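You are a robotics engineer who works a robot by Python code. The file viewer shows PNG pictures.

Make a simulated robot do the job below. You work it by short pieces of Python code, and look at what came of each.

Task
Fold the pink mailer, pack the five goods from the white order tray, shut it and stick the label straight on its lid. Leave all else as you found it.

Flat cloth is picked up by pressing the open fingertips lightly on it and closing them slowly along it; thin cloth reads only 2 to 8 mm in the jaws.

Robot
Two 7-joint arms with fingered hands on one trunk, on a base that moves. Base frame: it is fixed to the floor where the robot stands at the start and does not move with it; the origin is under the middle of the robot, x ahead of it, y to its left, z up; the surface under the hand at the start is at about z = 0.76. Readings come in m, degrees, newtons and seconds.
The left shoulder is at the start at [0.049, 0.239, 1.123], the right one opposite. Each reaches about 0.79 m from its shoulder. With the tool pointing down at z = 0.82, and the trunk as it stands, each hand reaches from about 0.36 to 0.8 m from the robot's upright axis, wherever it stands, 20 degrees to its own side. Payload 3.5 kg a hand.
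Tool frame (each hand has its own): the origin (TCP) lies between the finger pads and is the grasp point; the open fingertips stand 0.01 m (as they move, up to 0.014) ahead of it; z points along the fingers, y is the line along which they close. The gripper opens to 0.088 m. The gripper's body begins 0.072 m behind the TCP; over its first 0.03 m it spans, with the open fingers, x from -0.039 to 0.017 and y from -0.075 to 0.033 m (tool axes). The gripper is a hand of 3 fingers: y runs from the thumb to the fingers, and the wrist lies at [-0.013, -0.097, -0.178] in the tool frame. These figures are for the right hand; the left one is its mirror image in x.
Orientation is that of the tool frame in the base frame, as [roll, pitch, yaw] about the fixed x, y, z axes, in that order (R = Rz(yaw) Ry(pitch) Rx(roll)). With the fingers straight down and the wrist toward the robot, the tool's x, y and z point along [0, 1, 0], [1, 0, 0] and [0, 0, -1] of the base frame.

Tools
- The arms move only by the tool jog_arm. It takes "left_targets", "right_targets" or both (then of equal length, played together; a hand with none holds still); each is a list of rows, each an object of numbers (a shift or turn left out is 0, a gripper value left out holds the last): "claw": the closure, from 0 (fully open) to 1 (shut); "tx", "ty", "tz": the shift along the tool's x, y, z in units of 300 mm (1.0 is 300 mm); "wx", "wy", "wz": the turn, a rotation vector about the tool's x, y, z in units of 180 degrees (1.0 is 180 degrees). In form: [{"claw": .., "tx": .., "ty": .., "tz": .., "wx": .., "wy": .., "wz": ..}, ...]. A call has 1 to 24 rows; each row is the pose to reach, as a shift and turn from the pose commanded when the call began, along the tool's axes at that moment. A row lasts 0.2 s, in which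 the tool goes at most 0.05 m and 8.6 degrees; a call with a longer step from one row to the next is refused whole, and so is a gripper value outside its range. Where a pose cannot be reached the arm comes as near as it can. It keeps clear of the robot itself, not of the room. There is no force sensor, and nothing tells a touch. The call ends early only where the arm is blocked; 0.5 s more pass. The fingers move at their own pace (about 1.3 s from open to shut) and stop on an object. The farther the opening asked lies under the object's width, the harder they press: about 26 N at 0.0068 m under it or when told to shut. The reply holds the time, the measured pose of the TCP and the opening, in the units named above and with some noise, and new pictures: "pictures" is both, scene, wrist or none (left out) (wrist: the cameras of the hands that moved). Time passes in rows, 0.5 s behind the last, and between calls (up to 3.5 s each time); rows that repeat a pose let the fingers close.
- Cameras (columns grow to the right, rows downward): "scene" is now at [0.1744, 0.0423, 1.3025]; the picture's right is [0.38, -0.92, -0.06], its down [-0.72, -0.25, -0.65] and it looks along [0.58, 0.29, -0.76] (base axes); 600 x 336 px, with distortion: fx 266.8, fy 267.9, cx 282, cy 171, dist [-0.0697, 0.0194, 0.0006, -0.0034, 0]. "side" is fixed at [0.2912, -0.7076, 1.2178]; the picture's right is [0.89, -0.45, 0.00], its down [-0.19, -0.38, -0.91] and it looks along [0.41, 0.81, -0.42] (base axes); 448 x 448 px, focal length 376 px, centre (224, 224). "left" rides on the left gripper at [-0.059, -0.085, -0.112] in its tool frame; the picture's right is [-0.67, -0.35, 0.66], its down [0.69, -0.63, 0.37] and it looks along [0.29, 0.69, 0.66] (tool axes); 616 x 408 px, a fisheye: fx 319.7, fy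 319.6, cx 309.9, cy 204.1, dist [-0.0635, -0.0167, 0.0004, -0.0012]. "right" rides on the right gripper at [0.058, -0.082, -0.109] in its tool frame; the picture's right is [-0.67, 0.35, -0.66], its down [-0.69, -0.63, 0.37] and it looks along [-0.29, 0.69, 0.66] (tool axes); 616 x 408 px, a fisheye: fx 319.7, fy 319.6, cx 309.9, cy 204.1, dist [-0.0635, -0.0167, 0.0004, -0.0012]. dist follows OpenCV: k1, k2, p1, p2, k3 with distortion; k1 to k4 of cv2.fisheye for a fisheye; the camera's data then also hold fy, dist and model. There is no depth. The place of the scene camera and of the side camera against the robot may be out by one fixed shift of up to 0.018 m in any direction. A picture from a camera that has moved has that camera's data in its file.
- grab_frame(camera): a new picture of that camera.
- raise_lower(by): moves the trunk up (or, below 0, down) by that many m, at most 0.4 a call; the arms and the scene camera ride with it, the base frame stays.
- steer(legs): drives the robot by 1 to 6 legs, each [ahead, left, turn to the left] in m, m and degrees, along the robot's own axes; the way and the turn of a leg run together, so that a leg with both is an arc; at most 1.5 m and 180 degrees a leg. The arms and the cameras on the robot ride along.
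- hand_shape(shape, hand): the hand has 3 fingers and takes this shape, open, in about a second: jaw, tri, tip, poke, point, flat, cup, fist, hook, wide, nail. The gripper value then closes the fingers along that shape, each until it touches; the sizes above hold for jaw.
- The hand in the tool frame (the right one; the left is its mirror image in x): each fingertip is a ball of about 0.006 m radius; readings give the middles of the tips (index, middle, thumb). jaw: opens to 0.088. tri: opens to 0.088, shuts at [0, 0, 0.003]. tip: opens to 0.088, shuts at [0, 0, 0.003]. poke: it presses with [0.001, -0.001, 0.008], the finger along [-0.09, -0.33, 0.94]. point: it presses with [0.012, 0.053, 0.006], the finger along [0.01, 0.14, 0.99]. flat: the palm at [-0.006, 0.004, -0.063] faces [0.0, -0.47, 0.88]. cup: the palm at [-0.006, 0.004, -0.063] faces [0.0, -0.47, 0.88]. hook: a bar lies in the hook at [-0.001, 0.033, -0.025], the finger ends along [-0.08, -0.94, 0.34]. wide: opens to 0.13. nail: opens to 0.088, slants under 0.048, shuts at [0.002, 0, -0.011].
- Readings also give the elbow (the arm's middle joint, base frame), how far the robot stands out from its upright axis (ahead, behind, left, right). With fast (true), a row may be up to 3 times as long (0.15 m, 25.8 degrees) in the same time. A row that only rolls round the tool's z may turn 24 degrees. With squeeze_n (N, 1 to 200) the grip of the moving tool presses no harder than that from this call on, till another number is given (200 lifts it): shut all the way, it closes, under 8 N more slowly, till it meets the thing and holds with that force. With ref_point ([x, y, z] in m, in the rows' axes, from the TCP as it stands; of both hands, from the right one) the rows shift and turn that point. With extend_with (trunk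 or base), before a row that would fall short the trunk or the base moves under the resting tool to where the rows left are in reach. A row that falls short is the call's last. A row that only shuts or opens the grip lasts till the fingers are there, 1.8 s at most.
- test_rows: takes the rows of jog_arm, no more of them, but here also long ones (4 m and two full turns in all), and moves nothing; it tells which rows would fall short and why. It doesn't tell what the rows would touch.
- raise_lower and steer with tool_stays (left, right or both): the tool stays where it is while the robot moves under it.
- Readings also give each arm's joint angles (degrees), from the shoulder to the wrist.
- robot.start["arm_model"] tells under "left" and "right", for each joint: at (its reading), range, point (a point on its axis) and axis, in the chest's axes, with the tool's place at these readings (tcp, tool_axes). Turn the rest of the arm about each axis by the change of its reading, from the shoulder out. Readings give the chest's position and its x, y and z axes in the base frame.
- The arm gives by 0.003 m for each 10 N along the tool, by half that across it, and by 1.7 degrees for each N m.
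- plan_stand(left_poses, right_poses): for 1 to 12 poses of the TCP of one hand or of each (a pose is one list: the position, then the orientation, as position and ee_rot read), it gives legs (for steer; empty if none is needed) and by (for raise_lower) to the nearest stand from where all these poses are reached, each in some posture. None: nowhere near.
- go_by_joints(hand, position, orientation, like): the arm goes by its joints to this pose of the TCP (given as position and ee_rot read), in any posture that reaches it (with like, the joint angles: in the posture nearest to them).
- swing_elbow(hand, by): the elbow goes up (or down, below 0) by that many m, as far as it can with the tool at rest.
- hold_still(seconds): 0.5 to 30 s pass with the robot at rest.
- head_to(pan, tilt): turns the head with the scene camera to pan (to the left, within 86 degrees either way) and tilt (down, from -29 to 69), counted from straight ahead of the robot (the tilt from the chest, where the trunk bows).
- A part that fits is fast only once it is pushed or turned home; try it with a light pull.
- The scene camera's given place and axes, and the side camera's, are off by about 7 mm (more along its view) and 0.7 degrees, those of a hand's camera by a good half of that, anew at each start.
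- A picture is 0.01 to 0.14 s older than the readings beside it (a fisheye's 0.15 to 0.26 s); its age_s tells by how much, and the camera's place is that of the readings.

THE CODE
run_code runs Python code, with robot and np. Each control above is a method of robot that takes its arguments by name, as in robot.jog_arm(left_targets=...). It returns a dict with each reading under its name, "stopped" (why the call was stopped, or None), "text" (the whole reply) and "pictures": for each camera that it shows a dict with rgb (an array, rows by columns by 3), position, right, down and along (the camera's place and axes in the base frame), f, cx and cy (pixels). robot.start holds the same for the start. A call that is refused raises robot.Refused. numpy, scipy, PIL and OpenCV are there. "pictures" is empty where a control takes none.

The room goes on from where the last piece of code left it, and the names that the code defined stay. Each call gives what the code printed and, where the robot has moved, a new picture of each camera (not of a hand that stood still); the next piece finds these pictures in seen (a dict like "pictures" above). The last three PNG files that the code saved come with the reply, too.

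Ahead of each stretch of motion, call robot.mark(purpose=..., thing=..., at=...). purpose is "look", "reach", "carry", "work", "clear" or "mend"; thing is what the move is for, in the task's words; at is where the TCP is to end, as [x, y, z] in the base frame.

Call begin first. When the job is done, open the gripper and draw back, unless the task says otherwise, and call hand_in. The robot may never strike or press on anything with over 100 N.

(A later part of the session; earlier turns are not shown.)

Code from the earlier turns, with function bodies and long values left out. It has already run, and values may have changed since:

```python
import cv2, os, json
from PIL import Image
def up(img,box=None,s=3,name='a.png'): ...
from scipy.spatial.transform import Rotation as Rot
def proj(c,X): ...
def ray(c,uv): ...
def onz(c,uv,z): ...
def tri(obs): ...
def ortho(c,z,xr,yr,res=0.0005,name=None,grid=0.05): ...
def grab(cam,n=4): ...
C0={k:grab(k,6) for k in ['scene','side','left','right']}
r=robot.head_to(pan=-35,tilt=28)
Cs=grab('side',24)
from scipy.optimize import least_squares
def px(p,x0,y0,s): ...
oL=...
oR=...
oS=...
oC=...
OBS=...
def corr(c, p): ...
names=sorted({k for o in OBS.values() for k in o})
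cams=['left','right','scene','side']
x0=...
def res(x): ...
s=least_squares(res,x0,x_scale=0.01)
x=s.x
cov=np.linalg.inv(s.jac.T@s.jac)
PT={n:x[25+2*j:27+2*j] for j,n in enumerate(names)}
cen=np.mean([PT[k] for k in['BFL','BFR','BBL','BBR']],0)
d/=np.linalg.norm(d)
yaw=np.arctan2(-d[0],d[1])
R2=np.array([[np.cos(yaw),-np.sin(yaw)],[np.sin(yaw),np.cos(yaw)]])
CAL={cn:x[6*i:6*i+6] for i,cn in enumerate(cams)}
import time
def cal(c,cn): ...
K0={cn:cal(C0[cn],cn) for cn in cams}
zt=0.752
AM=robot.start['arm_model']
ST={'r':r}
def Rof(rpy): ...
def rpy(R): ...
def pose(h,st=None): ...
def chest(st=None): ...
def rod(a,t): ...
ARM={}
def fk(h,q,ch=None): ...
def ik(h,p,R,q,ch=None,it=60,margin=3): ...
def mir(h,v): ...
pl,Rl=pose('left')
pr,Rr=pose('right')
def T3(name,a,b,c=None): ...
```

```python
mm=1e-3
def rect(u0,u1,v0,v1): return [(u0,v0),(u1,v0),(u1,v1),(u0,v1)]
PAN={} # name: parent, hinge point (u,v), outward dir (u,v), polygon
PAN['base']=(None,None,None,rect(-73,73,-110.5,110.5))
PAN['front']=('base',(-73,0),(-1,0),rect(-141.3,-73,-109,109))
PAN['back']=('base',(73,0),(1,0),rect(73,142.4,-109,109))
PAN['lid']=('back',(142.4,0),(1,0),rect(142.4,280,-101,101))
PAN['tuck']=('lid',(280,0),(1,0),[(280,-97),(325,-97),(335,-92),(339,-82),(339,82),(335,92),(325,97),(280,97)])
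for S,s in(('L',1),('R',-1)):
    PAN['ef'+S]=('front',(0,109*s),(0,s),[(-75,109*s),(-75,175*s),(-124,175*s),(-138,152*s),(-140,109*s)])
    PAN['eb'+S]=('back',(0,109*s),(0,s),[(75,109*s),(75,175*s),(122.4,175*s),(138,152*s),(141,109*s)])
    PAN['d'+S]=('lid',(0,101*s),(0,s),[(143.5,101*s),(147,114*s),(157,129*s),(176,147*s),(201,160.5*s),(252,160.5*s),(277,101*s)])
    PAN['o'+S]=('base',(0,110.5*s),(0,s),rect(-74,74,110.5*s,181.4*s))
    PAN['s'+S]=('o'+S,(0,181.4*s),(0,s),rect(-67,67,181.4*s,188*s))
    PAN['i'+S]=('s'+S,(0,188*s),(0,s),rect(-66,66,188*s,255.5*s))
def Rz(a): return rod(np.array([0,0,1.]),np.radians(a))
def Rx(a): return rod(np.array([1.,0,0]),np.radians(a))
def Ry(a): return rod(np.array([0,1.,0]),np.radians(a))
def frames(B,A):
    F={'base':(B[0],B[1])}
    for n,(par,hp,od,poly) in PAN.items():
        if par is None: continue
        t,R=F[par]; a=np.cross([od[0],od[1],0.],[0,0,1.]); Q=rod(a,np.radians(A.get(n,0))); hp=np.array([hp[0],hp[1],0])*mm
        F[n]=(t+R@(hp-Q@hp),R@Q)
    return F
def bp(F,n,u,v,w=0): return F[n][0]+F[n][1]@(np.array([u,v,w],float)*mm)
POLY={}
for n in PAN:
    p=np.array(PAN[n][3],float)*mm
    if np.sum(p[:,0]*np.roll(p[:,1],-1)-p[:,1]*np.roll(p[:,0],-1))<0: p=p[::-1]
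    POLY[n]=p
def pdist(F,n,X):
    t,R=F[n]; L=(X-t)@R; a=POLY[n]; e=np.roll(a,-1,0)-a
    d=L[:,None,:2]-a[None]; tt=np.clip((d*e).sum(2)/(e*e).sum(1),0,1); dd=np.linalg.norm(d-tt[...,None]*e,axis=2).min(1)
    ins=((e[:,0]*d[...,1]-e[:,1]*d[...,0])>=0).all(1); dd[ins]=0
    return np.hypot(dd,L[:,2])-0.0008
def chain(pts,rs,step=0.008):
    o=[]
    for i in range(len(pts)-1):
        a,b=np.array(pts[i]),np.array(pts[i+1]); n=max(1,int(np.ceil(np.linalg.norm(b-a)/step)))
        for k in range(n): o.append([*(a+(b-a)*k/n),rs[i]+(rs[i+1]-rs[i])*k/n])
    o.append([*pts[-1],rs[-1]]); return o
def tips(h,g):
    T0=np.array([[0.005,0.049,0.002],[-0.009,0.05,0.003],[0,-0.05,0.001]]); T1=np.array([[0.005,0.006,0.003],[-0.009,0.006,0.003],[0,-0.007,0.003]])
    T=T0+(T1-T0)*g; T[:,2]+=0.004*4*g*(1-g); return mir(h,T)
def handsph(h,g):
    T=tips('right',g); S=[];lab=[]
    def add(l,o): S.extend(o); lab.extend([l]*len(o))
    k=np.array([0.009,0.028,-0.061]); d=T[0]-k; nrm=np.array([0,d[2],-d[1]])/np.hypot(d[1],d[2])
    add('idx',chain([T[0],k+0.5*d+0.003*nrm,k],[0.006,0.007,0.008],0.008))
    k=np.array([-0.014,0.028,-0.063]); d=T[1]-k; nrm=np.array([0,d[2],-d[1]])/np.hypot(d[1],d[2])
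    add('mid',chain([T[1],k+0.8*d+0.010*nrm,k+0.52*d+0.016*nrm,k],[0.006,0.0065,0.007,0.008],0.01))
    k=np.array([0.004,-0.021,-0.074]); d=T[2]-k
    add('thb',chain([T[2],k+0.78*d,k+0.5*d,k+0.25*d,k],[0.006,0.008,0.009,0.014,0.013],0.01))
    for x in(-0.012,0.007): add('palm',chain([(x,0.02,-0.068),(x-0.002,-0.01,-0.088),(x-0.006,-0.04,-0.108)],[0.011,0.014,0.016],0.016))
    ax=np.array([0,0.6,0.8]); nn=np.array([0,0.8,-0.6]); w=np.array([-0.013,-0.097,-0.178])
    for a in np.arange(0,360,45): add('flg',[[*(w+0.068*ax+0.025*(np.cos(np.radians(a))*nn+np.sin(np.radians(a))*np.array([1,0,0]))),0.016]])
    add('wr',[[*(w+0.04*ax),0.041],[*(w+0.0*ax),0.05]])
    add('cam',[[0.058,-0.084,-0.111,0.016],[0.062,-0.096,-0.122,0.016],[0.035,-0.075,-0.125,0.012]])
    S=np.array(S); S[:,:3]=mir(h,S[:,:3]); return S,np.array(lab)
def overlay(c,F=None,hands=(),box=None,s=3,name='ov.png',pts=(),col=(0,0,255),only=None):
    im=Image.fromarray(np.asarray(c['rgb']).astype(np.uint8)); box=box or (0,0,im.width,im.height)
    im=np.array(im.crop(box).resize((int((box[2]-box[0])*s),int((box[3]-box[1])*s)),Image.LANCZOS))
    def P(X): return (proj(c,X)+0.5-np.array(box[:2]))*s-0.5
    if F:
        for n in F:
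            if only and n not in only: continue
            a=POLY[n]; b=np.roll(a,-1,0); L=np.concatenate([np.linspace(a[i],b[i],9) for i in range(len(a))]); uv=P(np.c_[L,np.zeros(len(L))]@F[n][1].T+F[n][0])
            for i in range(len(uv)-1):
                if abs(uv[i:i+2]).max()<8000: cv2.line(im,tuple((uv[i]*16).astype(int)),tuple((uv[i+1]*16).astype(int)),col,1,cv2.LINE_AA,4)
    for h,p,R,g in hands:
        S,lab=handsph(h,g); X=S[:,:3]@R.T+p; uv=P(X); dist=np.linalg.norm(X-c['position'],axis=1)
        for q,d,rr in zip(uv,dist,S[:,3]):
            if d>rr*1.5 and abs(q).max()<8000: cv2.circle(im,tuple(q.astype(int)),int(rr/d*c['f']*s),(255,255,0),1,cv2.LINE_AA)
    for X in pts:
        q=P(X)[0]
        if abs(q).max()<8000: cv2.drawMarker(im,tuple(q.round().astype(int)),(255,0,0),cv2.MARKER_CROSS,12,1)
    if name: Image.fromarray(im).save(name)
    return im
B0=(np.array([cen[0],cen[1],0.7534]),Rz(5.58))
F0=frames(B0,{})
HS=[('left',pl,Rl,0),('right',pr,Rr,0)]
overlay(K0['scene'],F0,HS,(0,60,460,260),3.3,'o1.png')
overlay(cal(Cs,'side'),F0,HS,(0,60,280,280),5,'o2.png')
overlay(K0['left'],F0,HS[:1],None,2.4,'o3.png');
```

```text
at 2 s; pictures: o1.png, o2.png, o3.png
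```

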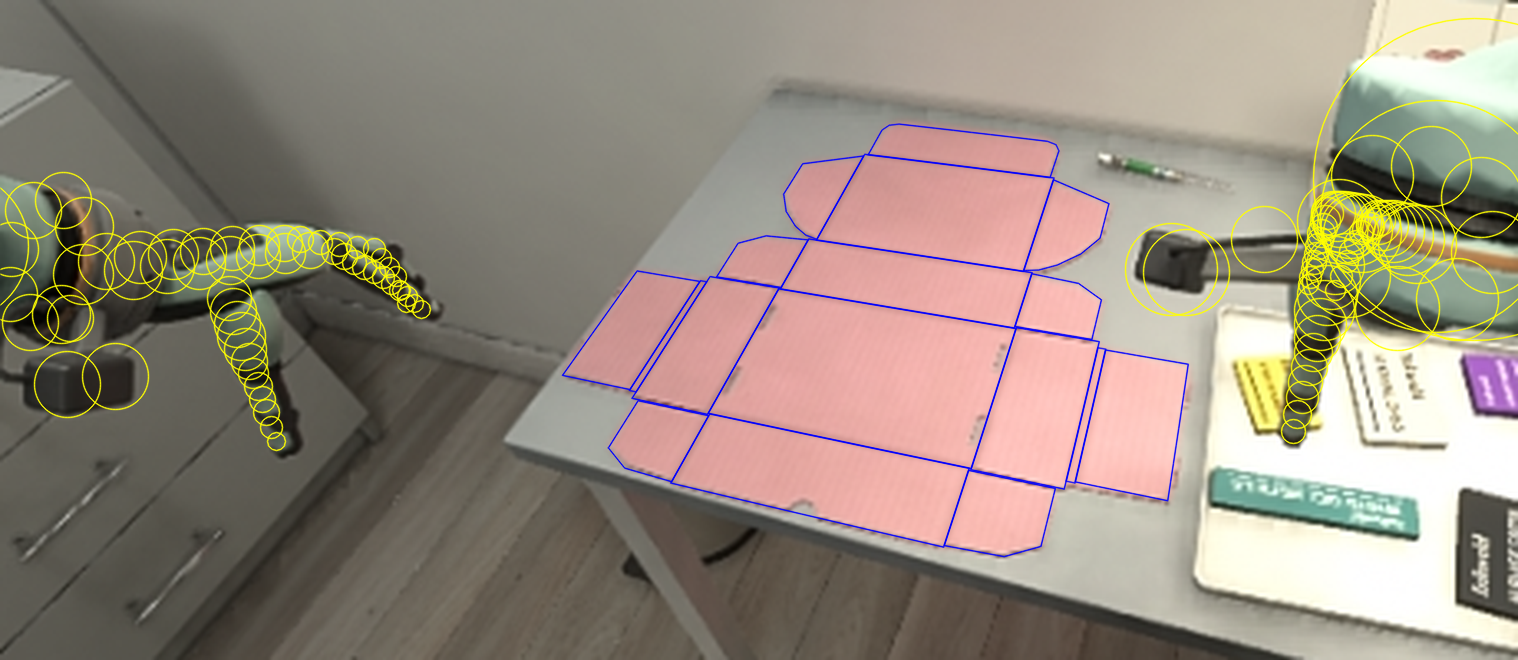

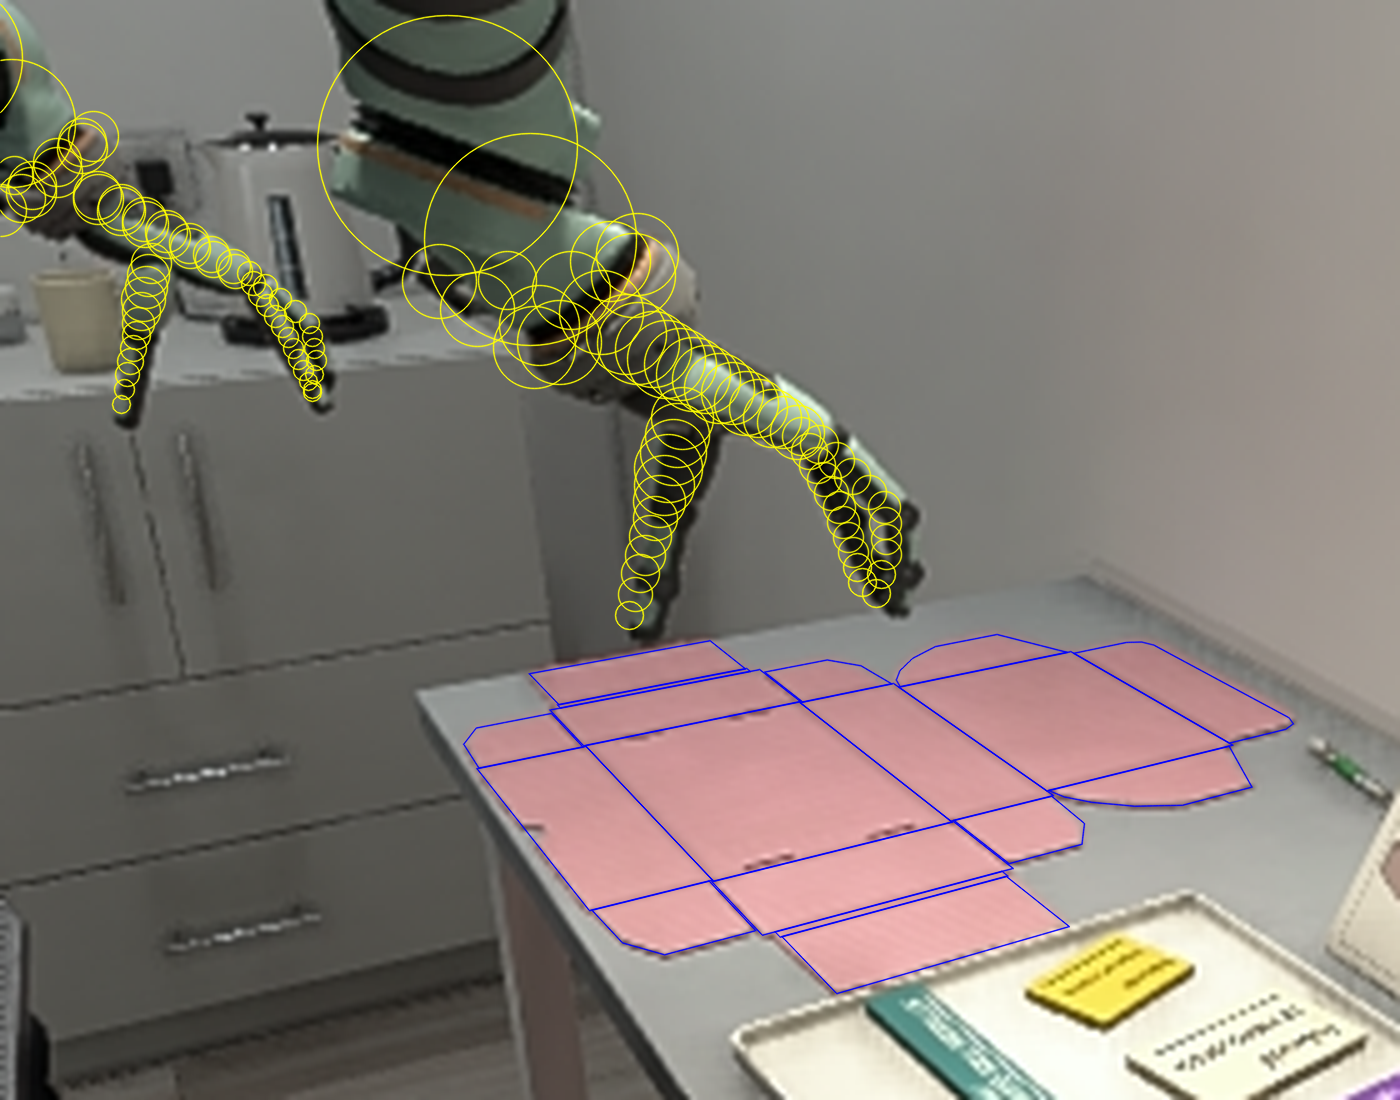

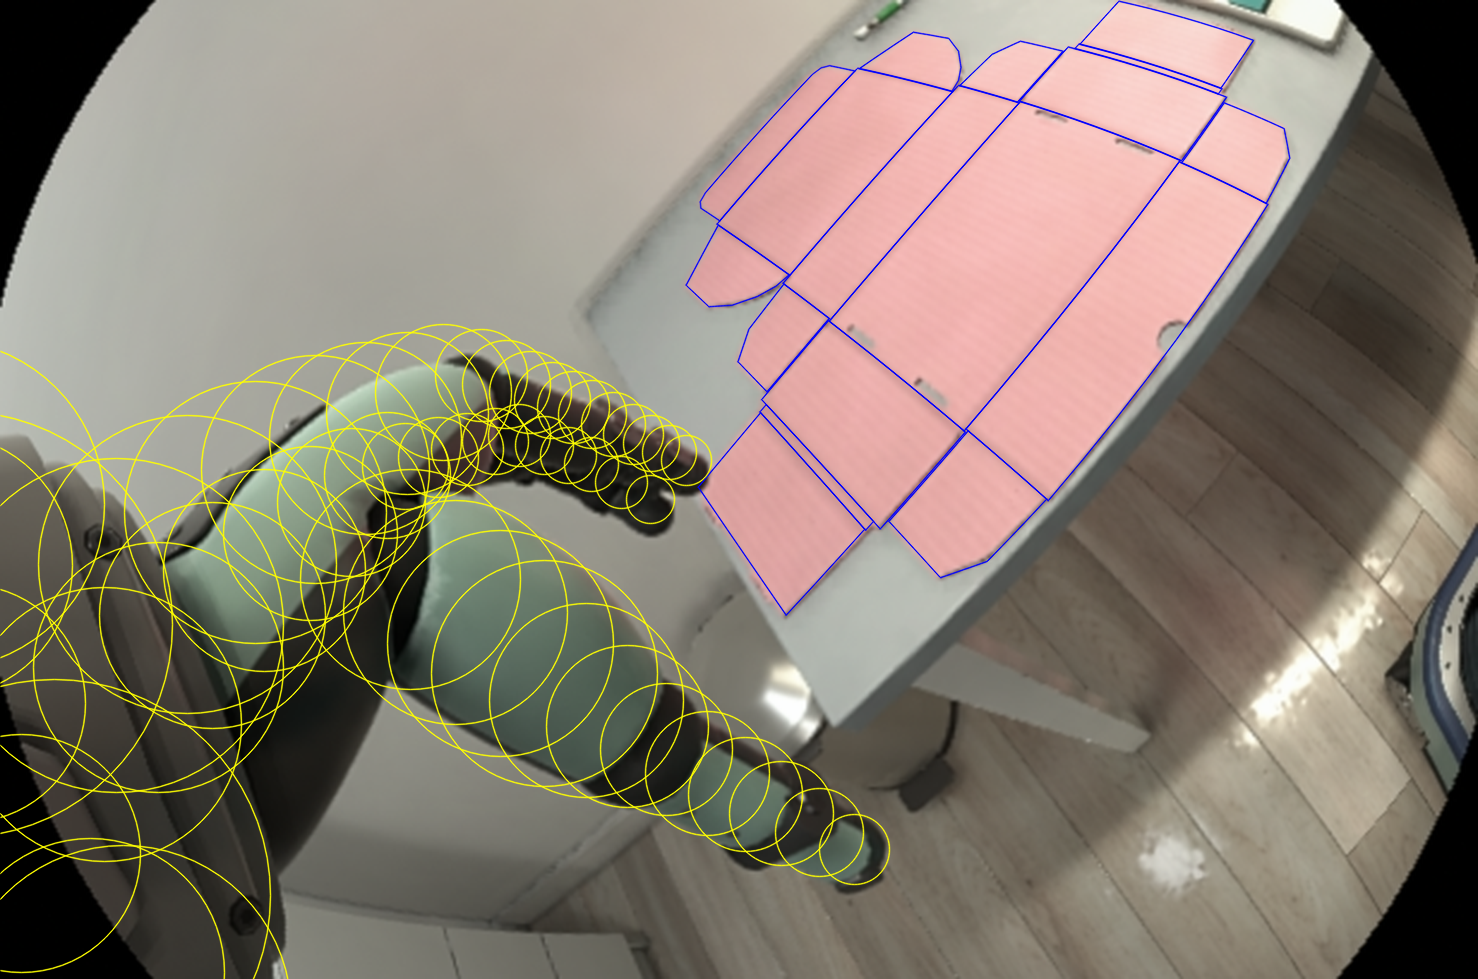

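```python
def tipw(h,st=None):
    st=st or ST['r']; p,R=pose(h,st); return np.array(st[h+'_fingertips'])@R.T+p
S0=robot.start
TL,TR=tipw('left',S0),tipw('right',S0)
KN=[('left',C0['left'],TL[2],px((853,858),0,0,2.4),1.5),('left',C0['left'],TL[0],px((686,473),0,0,2.4),1.5),('left',C0['left'],TL[1],px((651,512),0,0,2.4),1.5),
('right',C0['right'],TR[2],px((618,862),0,0,2.5),1.5),('right',C0['right'],TR[0],px((797,488),0,0,2.5),1.5),('right',C0['right'],TR[1],px((832,525),0,0,2.5),1.5),
('side',C0['side'],TL[2],px((126,413),0,60,5),0.7),('side',C0['side'],TL[1],px((321,400),0,60,5),0.8),('side',C0['side'],TR[2],px((643,623),0,60,5),0.7),('side',C0['side'],TR[1],px((897,600),0,60,5),0.8),
('scene',C0['scene'],TL[2],px((287,443),0,60,3.3),0.7),('scene',C0['scene'],TL[0],px((428,309),0,60,3.3),0.7),('scene',C0['scene'],TR[2],px((1293,431),0,60,3.3),0.7)]
def res2(x):
    r=list(res(x))
    for cn,c,X,uv,sg in KN:
        i=cams.index(cn); r+=list((proj(corr(c,x[6*i:6*i+6]),X)[0]-uv)/sg)
    return np.array(r)
s=least_squares(res2,x,x_scale=0.01); x=s.x
cov=np.linalg.inv(s.jac.T@s.jac)
print('z',x[24],np.sqrt(cov[24,24]),'cost',s.cost,len(s.fun),np.round(s.fun[-26:],1))
for i,cn in enumerate(cams): print(cn,np.round(x[6*i:6*i+3]*1000,1),np.round(np.degrees(x[6*i+3:6*i+6]),2))
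PT={n:x[25+2*j:27+2*j] for j,n in enumerate(names)}
cen=np.mean([PT[k] for k in['BFL','BFR','BBL','BBR']],0)
d=(PT['IFL']-PT['IFR']); print(np.linalg.norm(d)); d/=np.linalg.norm(d); yaw=np.arctan2(-d[0],d[1]); print(cen,np.degrees(yaw))
CAL={cn:x[6*i:6*i+6] for i,cn in enumerate(cams)}; ZT0=x[24]
K0={cn:cal(C0[cn],cn) for cn in cams}
zt=ZT0-0.0015
print('table corner',onz(K0['scene'],px((385,484),0,0,2.5),zt),onz(K0['side'],px((20,187),80,170,6.5),zt),onz(K0['left'],px((838,725),0,0,2.4),zt))
print('front edge',onz(K0['scene'],px((1500,775),0,0,2.5),zt),onz(K0['left'],[px((570,1345),270,0,5),px((1497,135),270,0,5)],zt))
print('left edge',onz(K0['left'],[px((283,1345),270,0,5),px((105,1048),270,0,5),px((588,315),0,0,2.4)],zt))
```

```text
z 0.7603796575960464 0.001383636527165415 cost 44.18446652958488 174 [-0.4 -0.6 -0.3  0.3  0.8 -0.   1.2  0.6 -0.7 -0.3  0.2  0.1  0.4 -0.3
 -0.4 -0.7  0.2  0.2 -1.4  0.1 -0.7 -0.3 -0.1  0.6 -0.3 -0.1]
left [ 2.9 -3.1  2.3] [-0.16  1.04  0.03]
right [ 5.4 -0.2 -9.7] [ 0.31 -0.37  0.16]
scene [ -9.9   2.8 -12.2] [-0.23 -0.16  0.2 ]
side [-5.5 -1.2 -7. ] [-0.07  0.13 -0.51]
0.5059816051011455
[0.55940686 0.30897042] 5.580247677223103
table corner [[0.39765557 0.55610262 0.75887966]] [[0.3950399  0.5535663  0.75887966]] [[0.39524358 0.55897326 0.75887966]]
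front edge [[ 0.46311055 -0.42513374  0.75887966]] [[0.39953947 0.49799317 0.75887966]
 [0.43083059 0.00762286 0.75887966]]
left edge [[0.45653812 0.56505919 0.75887966]
 [0.58989404 0.57231945 0.75887966]
 [0.90153968 0.5900219  0.75887966]]
at 2 s; pictures: none, as the robot has not moved
```

```python
SC=0.991
for n in PAN:
    par,hp,od,poly=PAN[n]; PAN[n]=(par,None if hp is None else tuple(np.array(hp)*SC),od,[tuple(np.array(q)*SC) for q in poly]); POLY[n]=POLY[n]*SC
ZT=0.7585
TC=np.array([0.3955,0.5600,ZT]); RT=Rz(3.65)
def nrm(v): v=np.array(v,float); return v/np.linalg.norm(v)
def ori(z,y):
    z=nrm(z); y=np.array(y,float); y=nrm(y-z*(y@z)); return np.array([np.cross(y,z),y,z]).T
def tabdist(X):
    L=(X-TC)@RT; lo=np.array([0,-1.6,-0.025]); hi=np.array([0.52,0,0]); d=np.maximum(lo-L,L-hi)
    return np.linalg.norm(np.maximum(d,0),axis=1)+np.minimum(d.max(1),0)
def sph(h,p,R,g):
    S,lab=handsph(h,g); return S[:,:3]@R.T+p,S[:,3],lab
def clear(h,p,R,g,F,skip=(),other=None,top=3):
    X,rr,lab=sph(h,p,R,g); out=[]
    for n in list(F or [])+['table']:
        d=(tabdist(X) if n=='table' else pdist(F,n,X))-rr
        for l in set(lab):
            if (n,l) in skip or (n in skip and l in('idx','mid','thb')): continue
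            out.append((round(d[lab==l].min()*1000,1),n,str(l)))
    if other is not None:
        Y,r2,l2=other; D=np.linalg.norm(X[:,None]-Y[None],axis=2)-rr[:,None]-r2[None]; i,j=np.unravel_index(D.argmin(),D.shape); out.append((round(D.min()*1000,1),'other:'+l2[j],str(lab[i])))
    out.sort(); return [(float(a),b,c) for a,b,c in out[:top]]
Bt=(TC+RT@np.array([0.048,-0.098,0.0008]),Rz(4.5)); print(Bt[0])
sd=lambda a:np.sin(np.radians(a)); cd=lambda a:np.cos(np.radians(a))
def inpanel(B,A,n,u,v,z,y,w=0):
    F=frames(B,A); return bp(F,n,u,v,w),F[n][1]@ori(z,y),F
def poseA(B,a,be=28): return inpanel(B,{'back':a},'ebL',114,128,(-sd(be),-cd(be),0),(0,0,-1))
def poseB(B,a,e,be=75): return inpanel(B,{'back':88,'front':a,'efL':e},'efL',-114,134,(sd(be),-cd(be),0),(0,0,1))
for be in(15,28,40):
    print(be,[ (a,clear('left',*poseA(Bt,a,be)[:2],0.97,poseA(Bt,a,be)[2],skip=('ebL',),top=1)) for a in(0,45,90,110,125)])
for be in(50,75,90):
    print(be,[ (a,e,clear('left',*poseB(Bt,a,e,be)[:2],0.97,poseB(Bt,a,e,be)[2],skip=('efL',),top=1)) for a,e in((0,0),(60,0),(90,0),(125,0),(88,45),(88,90),(88,115))])
```

```text
[0.44964146 0.46525454 0.7593    ]
15 [(0, [(10.2, 'back', 'idx')]), (45, [(10.2, 'back', 'idx')]), (90, [(10.2, 'back', 'idx')]), (110, [(-2.1, 'iL', 'flg')]), (125, [(-18.7, 'iL', 'wr')])]
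28 [(0, [(9.5, 'back', 'idx')]), (45, [(9.5, 'back', 'idx')]), (90, [(9.5, 'back', 'idx')]), (110, [(9.5, 'back', 'idx')]), (125, [(-1.8, 'iL', 'flg')])]
40 [(0, [(9.1, 'back', 'idx')]), (45, [(9.1, 'back', 'idx')]), (90, [(9.1, 'back', 'idx')]), (110, [(9.1, 'back', 'idx')]), (125, [(9.1, 'back', 'idx')])]
50 [(0, 0, [(14.4, 'front', 'idx')]), (60, 0, [(14.4, 'front', 'idx')]), (90, 0, [(14.4, 'front', 'idx')]), (125, 0, [(13.8, 'oL', 'mid')]), (88, 45, [(14.4, 'front', 'idx')]), (88, 90, [(-8.3, 'dL', 'wr')]), (88, 115, [(-35.2, 'dL', 'wr')])]
75 [(0, 0, [(14.7, 'front', 'idx')]), (60, 0, [(14.7, 'front', 'idx')]), (90, 0, [(14.7, 'front', 'idx')]), (125, 0, [(14.7, 'front', 'idx')]), (88, 45, [(14.7, 'front', 'idx')]), (88, 90, [(13.5, 'front', 'idx')]), (88, 115, [(2.6, 'dL', 'wr')])]
90 [(0, 0, [(15.4, 'front', 'idx')]), (60, 0, [(15.4, 'front', 'idx')]), (90, 0, [(15.4, 'front', 'idx')]), (125, 0, [(15.4, 'front', 'idx')]), (88, 45, [(15.4, 'front', 'idx')]), (88, 90, [(11.3, 'front', 'idx')]), (88, 115, [(0.9, 'front', 'idx')])]
at 2 s; pictures: none, as the robot has not moved
```

```python
ch0=chest(S0)
def chest_at(x,y,hd,dz): return (np.array([x,y,0])+Rz(hd)@ch0[0]+np.array([0,0,dz]),Rz(hd)@ch0[1])
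rng=np.random.default_rng(0)
def limm(h,q): m=ARM[h]['lim']; return np.minimum(q-m[:,0],m[:,1]-q).min()
def manip(h,q,ch):
    pp,RR,ps,ax=fk(h,q,ch); J=np.r_[np.cross(ax,pp-ps).T,0.2*ax.T]; return np.linalg.svd(J)[1][-1]
def follow(h,path,q,ch):
    qs=[];worst=0
    for p,R in path:
        q,e1,e2=ik(h,p,R,q,ch,it=40); qs.append(q); worst=max(worst,e1*1000+e2*3)
    return np.array(qs),worst
def bestpath(h,path,ch,n=8):
    out=[]
    for k in range(n):
        m=ARM[h]['lim']; q=rng.uniform(m[:,0]*0.6,m[:,1]*0.6) if k else ARM[h]['q0']
        q,e1,e2=ik(h,*path[0],q,ch,it=80)
        if e1>0.001 or e2>0.5: continue
        qs,w=follow(h,path,q,ch); out.append((round(w,1),-round(min(manip(h,q,ch) for q in qs),3),round(min(limm(h,q) for q in qs)),qs))
    out.sort(key=lambda t:(t[0]>1,t[1])); return out
PA=[poseA(Bt,a,35)[:2] for a in np.linspace(0,125,9)]
PB=[poseB(Bt,a,0,80)[:2] for a in np.linspace(0,125,9)]+[poseB(Bt,88,e,80)[:2] for e in np.linspace(0,115,8)]
t0=time.time()
for st in [(-0.05,0.43,4,0),(-0.05,0.43,4,-0.12),(0.03,0.44,4,-0.12),(0.03,0.44,4,-0.2),(0.0,0.58,-12,-0.12),(0.05,0.62,-20,-0.12),(0.05,0.62,-20,0)]:
    ch=chest_at(*st); a=bestpath('left',PA,ch); b=bestpath('left',PB,ch)
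    print(st,[o[:3] for o in a[:2]],[o[:3] for o in b[:2]])
print(time.time()-t0)
def P6(p,R): return [*map(float,p),*map(float,rpy(R))]
print(robot.plan_stand(left_poses=[P6(*q) for q in PA[::2]+PB[::3]]))
```

```text
(-0.05, 0.43, 4, 0) [] [(np.float64(3.6), np.float64(-0.062), 3), (np.float64(3.6), np.float64(-0.051), 3)]
(-0.05, 0.43, 4, -0.12) [] [(np.float64(139.6), np.float64(-0.055), 3), (np.float64(99.6), np.float64(-0.027), 3)]
(0.03, 0.44, 4, -0.12) [(np.float64(0.1), np.float64(-0.046), 3), (np.float64(0.1), np.float64(-0.046), 3)] [(np.float64(162.3), np.float64(-0.06), 3), (np.float64(162.3), np.float64(-0.06), 3)]
(0.03, 0.44, 4, -0.2) [(np.float64(0.1), np.float64(-0.058), 3), (np.float64(0.1), np.float64(-0.05), 12)] [(np.float64(437.0), np.float64(-0.057), 3), (np.float64(306.0), np.float64(-0.049), 3)]
(0.0, 0.58, -12, -0.12) [(np.float64(0.1), np.float64(-0.059), 10), (np.float64(0.1), np.float64(-0.048), 3)] [(np.float64(203.0), np.float64(-0.028), 3), (np.float64(203.0), np.float64(-0.028), 3)]
(0.05, 0.62, -20, -0.12) [(np.float64(8.4), np.float64(-0.063), 3), (np.float64(44.2), np.float64(-0.059), 3)] [(np.float64(252.5), np.float64(-0.045), 3), (np.float64(252.5), np.float64(-0.045), 3)]
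(0.05, 0.62, -20, 0) [(np.float64(0.0), np.float64(-0.048), 13), (np.float64(0.1), np.float64(-0.032), 8)] [(np.float64(113.9), np.float64(-0.036), 3), (np.float64(113.9), np.float64(-0.036), 3)]
24.14118194580078
{'stopped': None, 'text': 'legs: [[0.15, 0.15, 0.0]]\nby: -0.2', 'legs': [[0.15, 0.15, 0.0]], 'by': -0.2, 'pictures': {}}
at 2 s; pictures: scene, side
```

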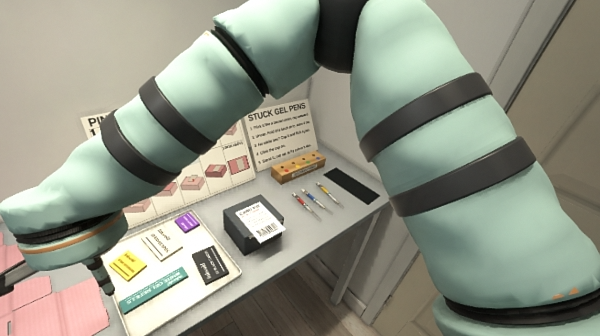

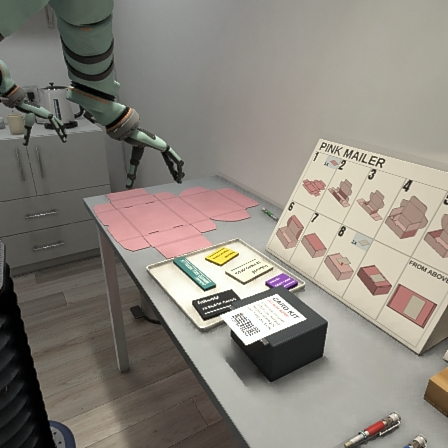

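```python
def cross(a,b): return np.stack([a[...,1]*b[...,2]-a[...,2]*b[...,1],a[...,2]*b[...,0]-a[...,0]*b[...,2],a[...,0]*b[...,1]-a[...,1]*b[...,0]],-1)
def fkv(h,Q):
    m=ARM[h]; N=len(Q); R=np.tile(np.eye(3),(N,1,1)); t=np.zeros((N,3)); ps=[];ax=[]
    for i in range(7):
        a=m['A'][i]; K=np.array([[0,-a[2],a[1]],[a[2],0,-a[0]],[-a[1],a[0],0]]); th=np.radians(Q[:,i]-m['q0'][i])
        L=np.eye(3)+np.sin(th)[:,None,None]*K+(1-np.cos(th))[:,None,None]*(K@K)
        ps.append(R@m['P'][i]+t); ax.append(R@a)
        t=t+np.einsum('nij,nj->ni',R,m['P'][i]-L@m['P'][i]); R=R@L
    return R@m['tcp']+t,R@m['T'],np.stack(ps,1),np.stack(ax,1)
def ikv(h,p,R,Q,it=25,ns=1.0):
    # p,R in chest frame (N,3),(N,3,3); null space pushes from limits
    m=ARM[h]; lo,hi=m['lim'].T; Q=Q.copy()
    for k in range(it):
        pp,RR,ps,ax=fkv(h,Q); e=np.c_[p-pp,0.2*Rot.from_matrix(R@RR.transpose(0,2,1)).as_rotvec()]
        J=np.concatenate([cross(ax,pp[:,None]-ps),0.2*ax],2).transpose(0,2,1)
        W=np.clip(np.minimum(Q-lo,hi-Q)/12,0.05,1)
        JW=J*W[:,None,:]; Ai=np.linalg.inv(JW@J.transpose(0,2,1)+1e-4*np.eye(6)); Jp=JW.transpose(0,2,1)@Ai
        g=(np.exp(-(Q-lo)/15)-np.exp(-(hi-Q)/15))*0.25*ns*(k<it-4)
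        dq=np.einsum('nij,nj->ni',Jp,e)+g-np.einsum('nij,nj->ni',Jp,np.einsum('nij,nj->ni',J,g))
        dq=np.degrees(dq); dq*=np.minimum(1,20/np.maximum(1e-9,np.abs(dq).max(1)))[:,None]; Q=np.clip(Q+dq,lo+1,hi-1)
    pp,RR,ps,ax=fkv(h,Q); err=np.linalg.norm(p-pp,axis=1)*1000+3*np.degrees(np.linalg.norm(Rot.from_matrix(R@RR.transpose(0,2,1)).as_rotvec(),axis=1))
    return Q,err,np.minimum(Q-lo,hi-Q).min(1),ps
def feas(h,path,chs,seeds=None,n=10,start=0):
    m=ARM[h]['lim']
    if seeds is None: seeds=np.r_[[ARM[h]['q0']],rng.uniform(m[:,0]*0.7,m[:,1]*0.7,(n-1,7))]
    n=len(seeds); cp=np.repeat([c[0] for c in chs],n,0); cR=np.repeat([c[1] for c in chs],n,0); Q=np.tile(seeds,(len(chs),1)); QS=[];E=[];M=[]
    for i,(p,R) in enumerate(path):
        Q,e,mg,ps=ikv(h,np.einsum('nji,nj->ni',cR,p-cp),cR.transpose(0,2,1)@R,Q,it=50 if i==0 else 12); QS.append(Q);E.append(e);M.append(mg)
    QS=np.array(QS).reshape(len(path),len(chs),n,7);E=np.array(E).reshape(len(path),len(chs),n);M=np.array(M).reshape(len(path),len(chs),n)
    sc=np.where(E.max(0)<2,M.min(0),-E.max(0)); return sc,QS,E
stands=[(x_,y_,hd,dz) for x_ in(-0.08,0.0,0.08) for (y_,hd) in((0.33,4),(0.45,4),(0.58,-12)) for dz in(0,-0.1,-0.2)]
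chs=[chest_at(*s_) for s_ in stands]
t0=time.time()
sa,QA,EA=feas('left',PA,chs); sb,QB,EB=feas('left',PB,chs)
print(time.time()-t0)
for i,s_ in enumerate(stands): print(s_,np.round(sa[i].max()),np.round(sb[i].max()))
i=stands.index((0.0,0.45,4,-0.1))
print(np.round(QA[:,i,sa[i].argmax()])); print(np.c_[np.round(QB[:,i,sb[i].argmax()]),np.round(EB[:,i,sb[i].argmax()])])
```

```text
2.4638233184814453
(-0.08, 0.33, 4, 0) -215.0 16.0
(-0.08, 0.33, 4, -0.1) -107.0 2.0
(-0.08, 0.33, 4, -0.2) -93.0 -98.0
(-0.08, 0.45, 4, 0) -114.0 9.0
(-0.08, 0.45, 4, -0.1) -82.0 3.0
(-0.08, 0.45, 4, -0.2) -68.0 -227.0
(-0.08, 0.58, -12, 0) -328.0 5.0
(-0.08, 0.58, -12, -0.1) -18.0 -200.0
(-0.08, 0.58, -12, -0.2) 17.0 -251.0
(0.0, 0.33, 4, 0) -70.0 4.0
(0.0, 0.33, 4, -0.1) -32.0 -128.0
(0.0, 0.33, 4, -0.2) -33.0 -281.0
(0.0, 0.45, 4, 0) -41.0 4.0
(0.0, 0.45, 4, -0.1) -6.0 -299.0
(0.0, 0.45, 4, -0.2) 15.0 -295.0
(0.0, 0.58, -12, 0) 30.0 -44.0
(0.0, 0.58, -12, -0.1) 15.0 -202.0
(0.0, 0.58, -12, -0.2) 5.0 -333.0
(0.08, 0.33, 4, 0) 15.0 -71.0
(0.08, 0.33, 4, -0.1) 4.0 -257.0
(0.08, 0.33, 4, -0.2) -25.0 -337.0
(0.08, 0.45, 4, 0) 27.0 -68.0
(0.08, 0.45, 4, -0.1) 12.0 -340.0
(0.08, 0.45, 4, -0.2) 2.0 -399.0
(0.08, 0.58, -12, 0) 17.0 -36.0
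(0.08, 0.58, -12, -0.1) 2.0 -354.0
(0.08, 0.58, -12, -0.2) -110.0 -210.0
[[  81.   23.  -78.   11.  -87.  127. -169.]
 [  76.   41.  -67.   49.  -83.   98. -147.]
 [  71.   50.  -62.   69.  -85.   80. -138.]
 [  66.   57.  -59.   85.  -89.   63. -131.]
 [  61.   62.  -57.   98.  -97.   48. -123.]
 [  56.   66.  -56.  108. -114.   33. -111.]
 [  44.   64.  -47.  115. -140.   27. -101.]
 [  26.   52.  -30.  117. -148.   25. -119.]
 [  17.   44.  -25.  116. -143.   11. -137.]]
[[   3.   37.  -62.  112. -100.  -88.  149.    0.]
 [  -1.   40.  -60.  127.  -87.  -74.  130.    0.]
 [  -6.   39.  -54.  140.  -66.  -64.  106.    0.]
 [ -16.   21.  -39.  143.  -30.  -54.   62.   66.]
 [ -18.  -10.  -28.  143.    4.  -76.   25.  109.]
 [   3.  -14.  -19.  143.   24. -120.   45.   71.]
 [  21.  -21.   -6.  143.   54. -163.   73.    1.]
 [  45.  -22.   23.  137.   29. -163.   49.  220.]
 [  72.  -22.   57.  130.    9. -163.   36.  299.]
 [  17.  -11.  -13.  143.   49. -151.   72.   27.]
 [  22.    6.  -10.  143.   77. -150.   78.    6.]
 [  27.   21.  -11.  139.   87. -132.   66.    0.]
 [  31.   28.  -11.  132.   96. -122.   50.    0.]
 [  36.   32.  -14.  125.  106. -118.   35.    0.]
 [  42.   34.  -19.  118.  117. -117.   21.    0.]
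 [  49.   36.  -26.  111.  127. -118.    8.    0.]
 [  56.   37.  -34.  104.  136. -120.   -3.    0.]]
at 2 s; pictures: none, as the robot has not moved
```

```python
from scipy.spatial.transform import Slerp
CMD={h:pose(h) for h in('left','right')}; CLAW={'left':0.,'right':0.}
def torows(h,path,ref=None):
    p0,R0=ref or CMD[h]; rows=[]
    for p,R,g in path:
        t=R0.T@(p-p0)/0.3; w=Rot.from_matrix(R0.T@R).as_rotvec()/np.pi
        rows.append(dict(tx=float(t[0]),ty=float(t[1]),tz=float(t[2]),wx=float(w[0]),wy=float(w[1]),wz=float(w[2]),claw=float(np.clip(g,0,1))))
    return rows
p,R=CMD['left']
t=robot.test_rows(left_targets=torows('left',[(p+np.array([0.1,0,0]),R,0),(p+np.array([0.2,0,-0.1]),Rz(-60)@R,0)]))
print(t)
sh=np.array([0,-0.48,0])-np.array([0.06,0,0])
t=robot.test_rows(left_targets=torows('left',[(q[0]+sh,q[1],0) for q in PA]))
print(t['text'])
```

```text
{'stopped': None, 'text': 'every row is in reach\nleft fingertips at the last pose, as now bent (base frame): [[0.53, 0.42, 0.88], [0.543, 0.427, 0.879], [0.485, 0.509, 0.881]]', 'every row is in reach': '', 'left fingertips at the last pose, as now bent (base frame)': [[0.53, 0.42, 0.88], [0.543, 0.427, 0.879], [0.485, 0.509, 0.881]], 'pictures': {}}
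every row is in reach
left fingertips at the last pose, as now bent (base frame): [[0.464, 0.115, 0.825], [0.471, 0.122, 0.815], [0.385, 0.112, 0.765]]
at 2 s; pictures: scene, side
```

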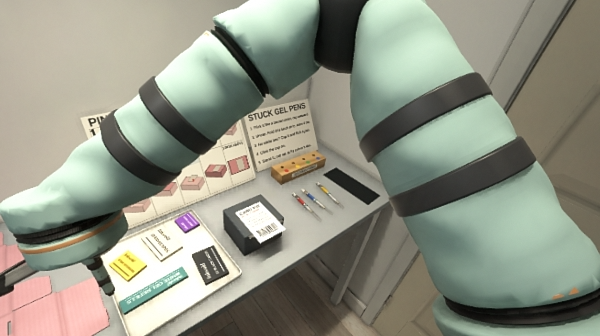

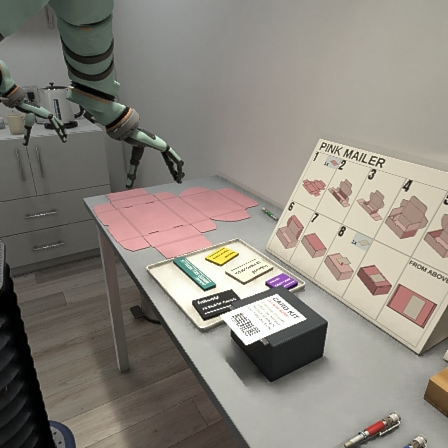

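```python
RS=Rot.random(30000,random_state=1); RM=RS.as_matrix()
def tipsel(h,g,which):
    T=tips(h,g); return {'thb':T[2:3],'fing':T[:2],'all':T,'idx':T[:1],'mid':T[1:2]}[which]
def place(h,Rs,g,which,X,n):
    # TCP so that the chosen tips touch the plane (X,n) from the n side
    T=tipsel(h,g,which); W=np.einsum('nij,kj->nki',Rs,T); c=W.mean(1); off=-((W-c[:,None])@n).min(1)
    return X+n*(0.0068+off[:,None])-c
def colcost(h,P,Rs,g,F,pan,which,other=None,c0=0.010,extra=None):
    S,lab=handsph(h,g); X=(np.einsum('nij,kj->nki',Rs,S[:,:3])+P[:,None]).reshape(-1,3); N=len(P); K=len(S); rr=np.tile(S[:,3],N)
    T=tipsel(h,g,which) if which else np.zeros((1,3))+9; dt=np.linalg.norm(S[:,None,:3]-T[None],axis=2).min(1)
    big=np.where(S[:,3]>0.015,1.5*c0,c0)
    cost=np.zeros(N); mn=np.full(N,1.)
    for n in list(F)+['table']:
        if n=='table': d=tabdist(X)-rr
        else:
            t,R=F[n]; z=np.abs((X-t)@R[:,2]); cen_=R@np.r_[POLY[n].mean(0),0]+t; rad=np.linalg.norm(POLY[n]-POLY[n].mean(0),axis=1).max()
            sel=(z<rr+0.02)&(np.linalg.norm(X-cen_,axis=1)<rad+rr+0.02); d=np.full(len(X),0.05)
            if sel.any(): d[sel]=pdist(F,n,X[sel])-rr[sel]
        need=np.minimum(big,0.22*dt-0.001) if n in pan else big
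        v=np.maximum(need[None]-d.reshape(N,K),0); cost+=(v.max(1)/0.004)**2+0.1*((v/0.004)**2).sum(1)
    if other is not None:
        from scipy.spatial import cKDTree
        Y,r2,_=other; d=np.full(len(X),1.)
        for y,r_ in zip(Y[::2],r2[::2]): d=np.minimum(d,np.linalg.norm(X-y,axis=1)-r_)
        v=np.maximum(0.025-(d-rr).reshape(N,K),0); cost+=(v.max(1)/0.008)**2
    if extra is not None:
        v=np.maximum(big[None]-(extra(X)-rr).reshape(N,K),0); cost+=(v.max(1)/0.004)**2
    return cost
def knot(B,A,pan,u,v,side=-1,g=0,also=()):
    F=frames(B,A); return dict(F=F,pan=(pan,)+tuple(also),X=bp(F,pan,u,v),n=side*F[pan][1][:,2],g=g)
def planpush(h,knots,which,Rnom,cone=80,other=None,wn=1.0,wt=6.0,extra=None,c0=0.010):
    if not isinstance(Rnom,list): Rnom=[Rnom]*len(knots)
    cand=[]
    for k,Rn in zip(knots,Rnom):
        ang=np.degrees((RS*Rot.from_matrix(Rn).inv()).magnitude()); I=np.where(ang<cone)[0]; Rs=RM[I]
        P=place(h,Rs,k['g'],which,k['X'],k['n']); c=colcost(h,P,Rs,k['g'],k['F'],k['pan'],which,other,c0,extra)+wn*(ang[I]/45)**2
        o=np.argsort(c)[:500]; cand.append((I[o],c[o]))
    Qq=RS.as_quat(); acc=cand[0][1]; back=[]
    for i in range(1,len(knots)):
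        a=2*np.degrees(np.arccos(np.clip(np.abs(Qq[cand[i][0]]@Qq[cand[i-1][0]].T),0,1))); T=acc[None]+wt*(a/45)**2
        back.append(T.argmin(1)); acc=T.min(1)+cand[i][1]
    j=acc.argmin(); idx=[j]
    for b in back[::-1]: j=b[j]; idx.append(j)
    Rk=[RM[cand[i][0][j]] for i,j in enumerate(idx[::-1])]
    for sweep,sg in enumerate([6,6,4,4,3,3,2,2,1.5,1]):
        for i,k in enumerate(knots):
            Rs=np.r_[[Rk[i]],Rot.from_rotvec(rng.normal(0,np.radians(sg),(60,3))).as_matrix()@Rk[i]]; RR=Rot.from_matrix(Rs)
            P=place(h,Rs,k['g'],which,k['X'],k['n']); c=colcost(h,P,Rs,k['g'],k['F'],k['pan'],which,other,c0,extra)+wn*(np.degrees((RR*Rot.from_matrix(Rnom[i]).inv()).magnitude())/45)**2
            for j in(i-1,i+1):
                if 0<=j<len(knots): c+=wt*(np.degrees((RR*Rot.from_matrix(Rk[j]).inv()).magnitude())/45)**2
            Rk[i]=Rs[c.argmin()]
    return [(place(h,R[None],k['g'],which,k['X'],k['n'])[0],R,k['g']) for R,k in zip(Rk,knots)]
def report(h,path,knots,B,other=None):
    for (p,R,g),k in zip(path,knots):
        print(np.round((p-B[0])@B[1]*1000),'z',np.round(R[:,2]@B[1],2),'y',np.round(R[:,1]@B[1],2),'g%.2f'%g,clear(h,p,R,g,k['F'],skip=k['pan'],other=other,top=2))
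def inbox(B,u,v,w): return B[0]+B[1]@(np.array([u,v,w],float)*mm)
def holdR(B,tilt,u=0,v=-35,g=0.5,h='right'):
    s=1 if h=='right' else -1
    R=B[1]@Ry(-tilt)@ori((0,0,-1),(0,s,0)); T=tips(h,g)@R.T
    return inbox(B,u,v*s,0)+np.array([0,0,0.0068-T[:,2].min()]),R,g
for tl in(45,35): 
    q=holdR(Bt,tl,-5); print(tl,[(a,clear('right',*q,frames(Bt,{'back':a}),skip=('base','table'),top=1)) for a in(0,110,120,130)])
for tl in(5,12): 
    q=holdR(Bt,tl,5); print(tl,[(a,clear('right',*q,frames(Bt,{'back':88,'front':a}),skip=('base','table'),top=1)) for a in(90,110,120,130)])
HR=sph('right',*holdR(Bt,8,5))
t0=time.time()
kB=[knot(Bt,{'back':88,'front':a},'front',-126,75,g=0.0,also=('efL',)) for a in np.linspace(0,125,7)]
pB=planpush('left',kB,'thb',Bt[1]@ori((0.6,-0.2,-0.8),(1,-0.3,0)),other=HR); report('left',pB,kB,Bt,HR); print(time.time()-t0)
kE=[knot(Bt,{'back':88,'front':88,'efL':a},'efL',-112,158,g=0.0) for a in np.linspace(0,115,6)]
pE=planpush('left',kE,'thb',Bt[1]@ori((0.4,-0.3,-0.8),(1,-0.4,0)),other=HR); report('left',pE,kE,Bt,HR)
```

```text
45 [(0, [(35.6, 'efR', 'cam')]), (110, [(35.6, 'efR', 'cam')]), (120, [(35.6, 'efR', 'cam')]), (130, [(5.8, 'lid', 'flg')])]
35 [(0, [(40.3, 'oR', 'thb')]), (110, [(40.3, 'oR', 'thb')]), (120, [(15.6, 'lid', 'flg')]), (130, [(-17.1, 'dR', 'wr')])]
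5 [(90, [(25.8, 'dR', 'wr')]), (110, [(25.8, 'dR', 'wr')]), (120, [(22.0, 'front', 'thb')]), (130, [(14.4, 'front', 'idx')])]
12 [(90, [(27.7, 'front', 'cam')]), (110, [(24.9, 'front', 'palm')]), (120, [(15.6, 'front', 'thb')]), (130, [(9.0, 'front', 'idx')])]
[-146.   69.   39.] z [ 0.92 -0.16  0.35] y [-0.37 -0.13  0.92] g0.00 [(47.3, 'base', 'thb'), (56.5, 'oL', 'thb')]
[-133.   68.   62.] z [ 0.98 -0.17  0.12] y [-0.15 -0.15  0.98] g0.00 [(47.3, 'base', 'thb'), (56.5, 'oL', 'thb')]
[-111.   67.   80.] z [ 0.97 -0.17 -0.16] y [ 0.13 -0.16  0.98] g0.00 [(47.3, 'base', 'thb'), (56.7, 'oL', 'thb')]
[-86.  66.  91.] z [ 0.9  -0.18 -0.39] y [ 0.36 -0.17  0.92] g0.00 [(47.3, 'base', 'thb'), (56.9, 'oL', 'thb')]
[-62.  66.  96.] z [ 0.84 -0.18 -0.52] y [ 0.49 -0.18  0.85] g0.00 [(47.3, 'base', 'thb'), (57.2, 'oL', 'thb')]
[-38.  66.  95.] z [ 0.79 -0.18 -0.59] y [ 0.56 -0.17  0.81] g0.00 [(46.9, 'base', 'thb'), (51.7, 'table', 'thb')]
[-18.  66.  88.] z [ 0.76 -0.18 -0.62] y [ 0.6  -0.18  0.78] g0.00 [(41.1, 'base', 'thb'), (42.7, 'table', 'thb')]
9.00320053100586
[-44. 150.  72.] z [ 0.57 -0.34 -0.75] y [ 0.75 -0.17  0.64] g0.00 [(33.2, 'oL', 'thb'), (40.4, 'sL', 'thb')]
[-22. 149.  72.] z [ 0.53 -0.36 -0.77] y [ 0.77 -0.17  0.61] g0.00 [(33.3, 'oL', 'thb'), (39.5, 'sL', 'thb')]
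[ -4. 140.  72.] z [ 0.51 -0.38 -0.77] y [ 0.78 -0.17  0.6 ] g0.00 [(29.1, 'dL', 'mid'), (33.9, 'oL', 'thb')]
[  9. 124.  71.] z [ 0.49 -0.39 -0.78] y [ 0.79 -0.17  0.59] g0.00 [(15.2, 'dL', 'mid'), (21.7, 'dL', 'idx')]
[ 15. 106.  72.] z [ 0.5  -0.42 -0.76] y [ 0.78 -0.15  0.6 ] g0.00 [(9.8, 'dL', 'mid'), (10.5, 'lid', 'mid')]
[14. 86. 71.] z [ 0.46 -0.47 -0.75] y [ 0.8  -0.15  0.58] g0.00 [(10.2, 'lid', 'mid'), (14.5, 'dL', 'mid')]
at 2 s; pictures: none, as the robot has not moved
```

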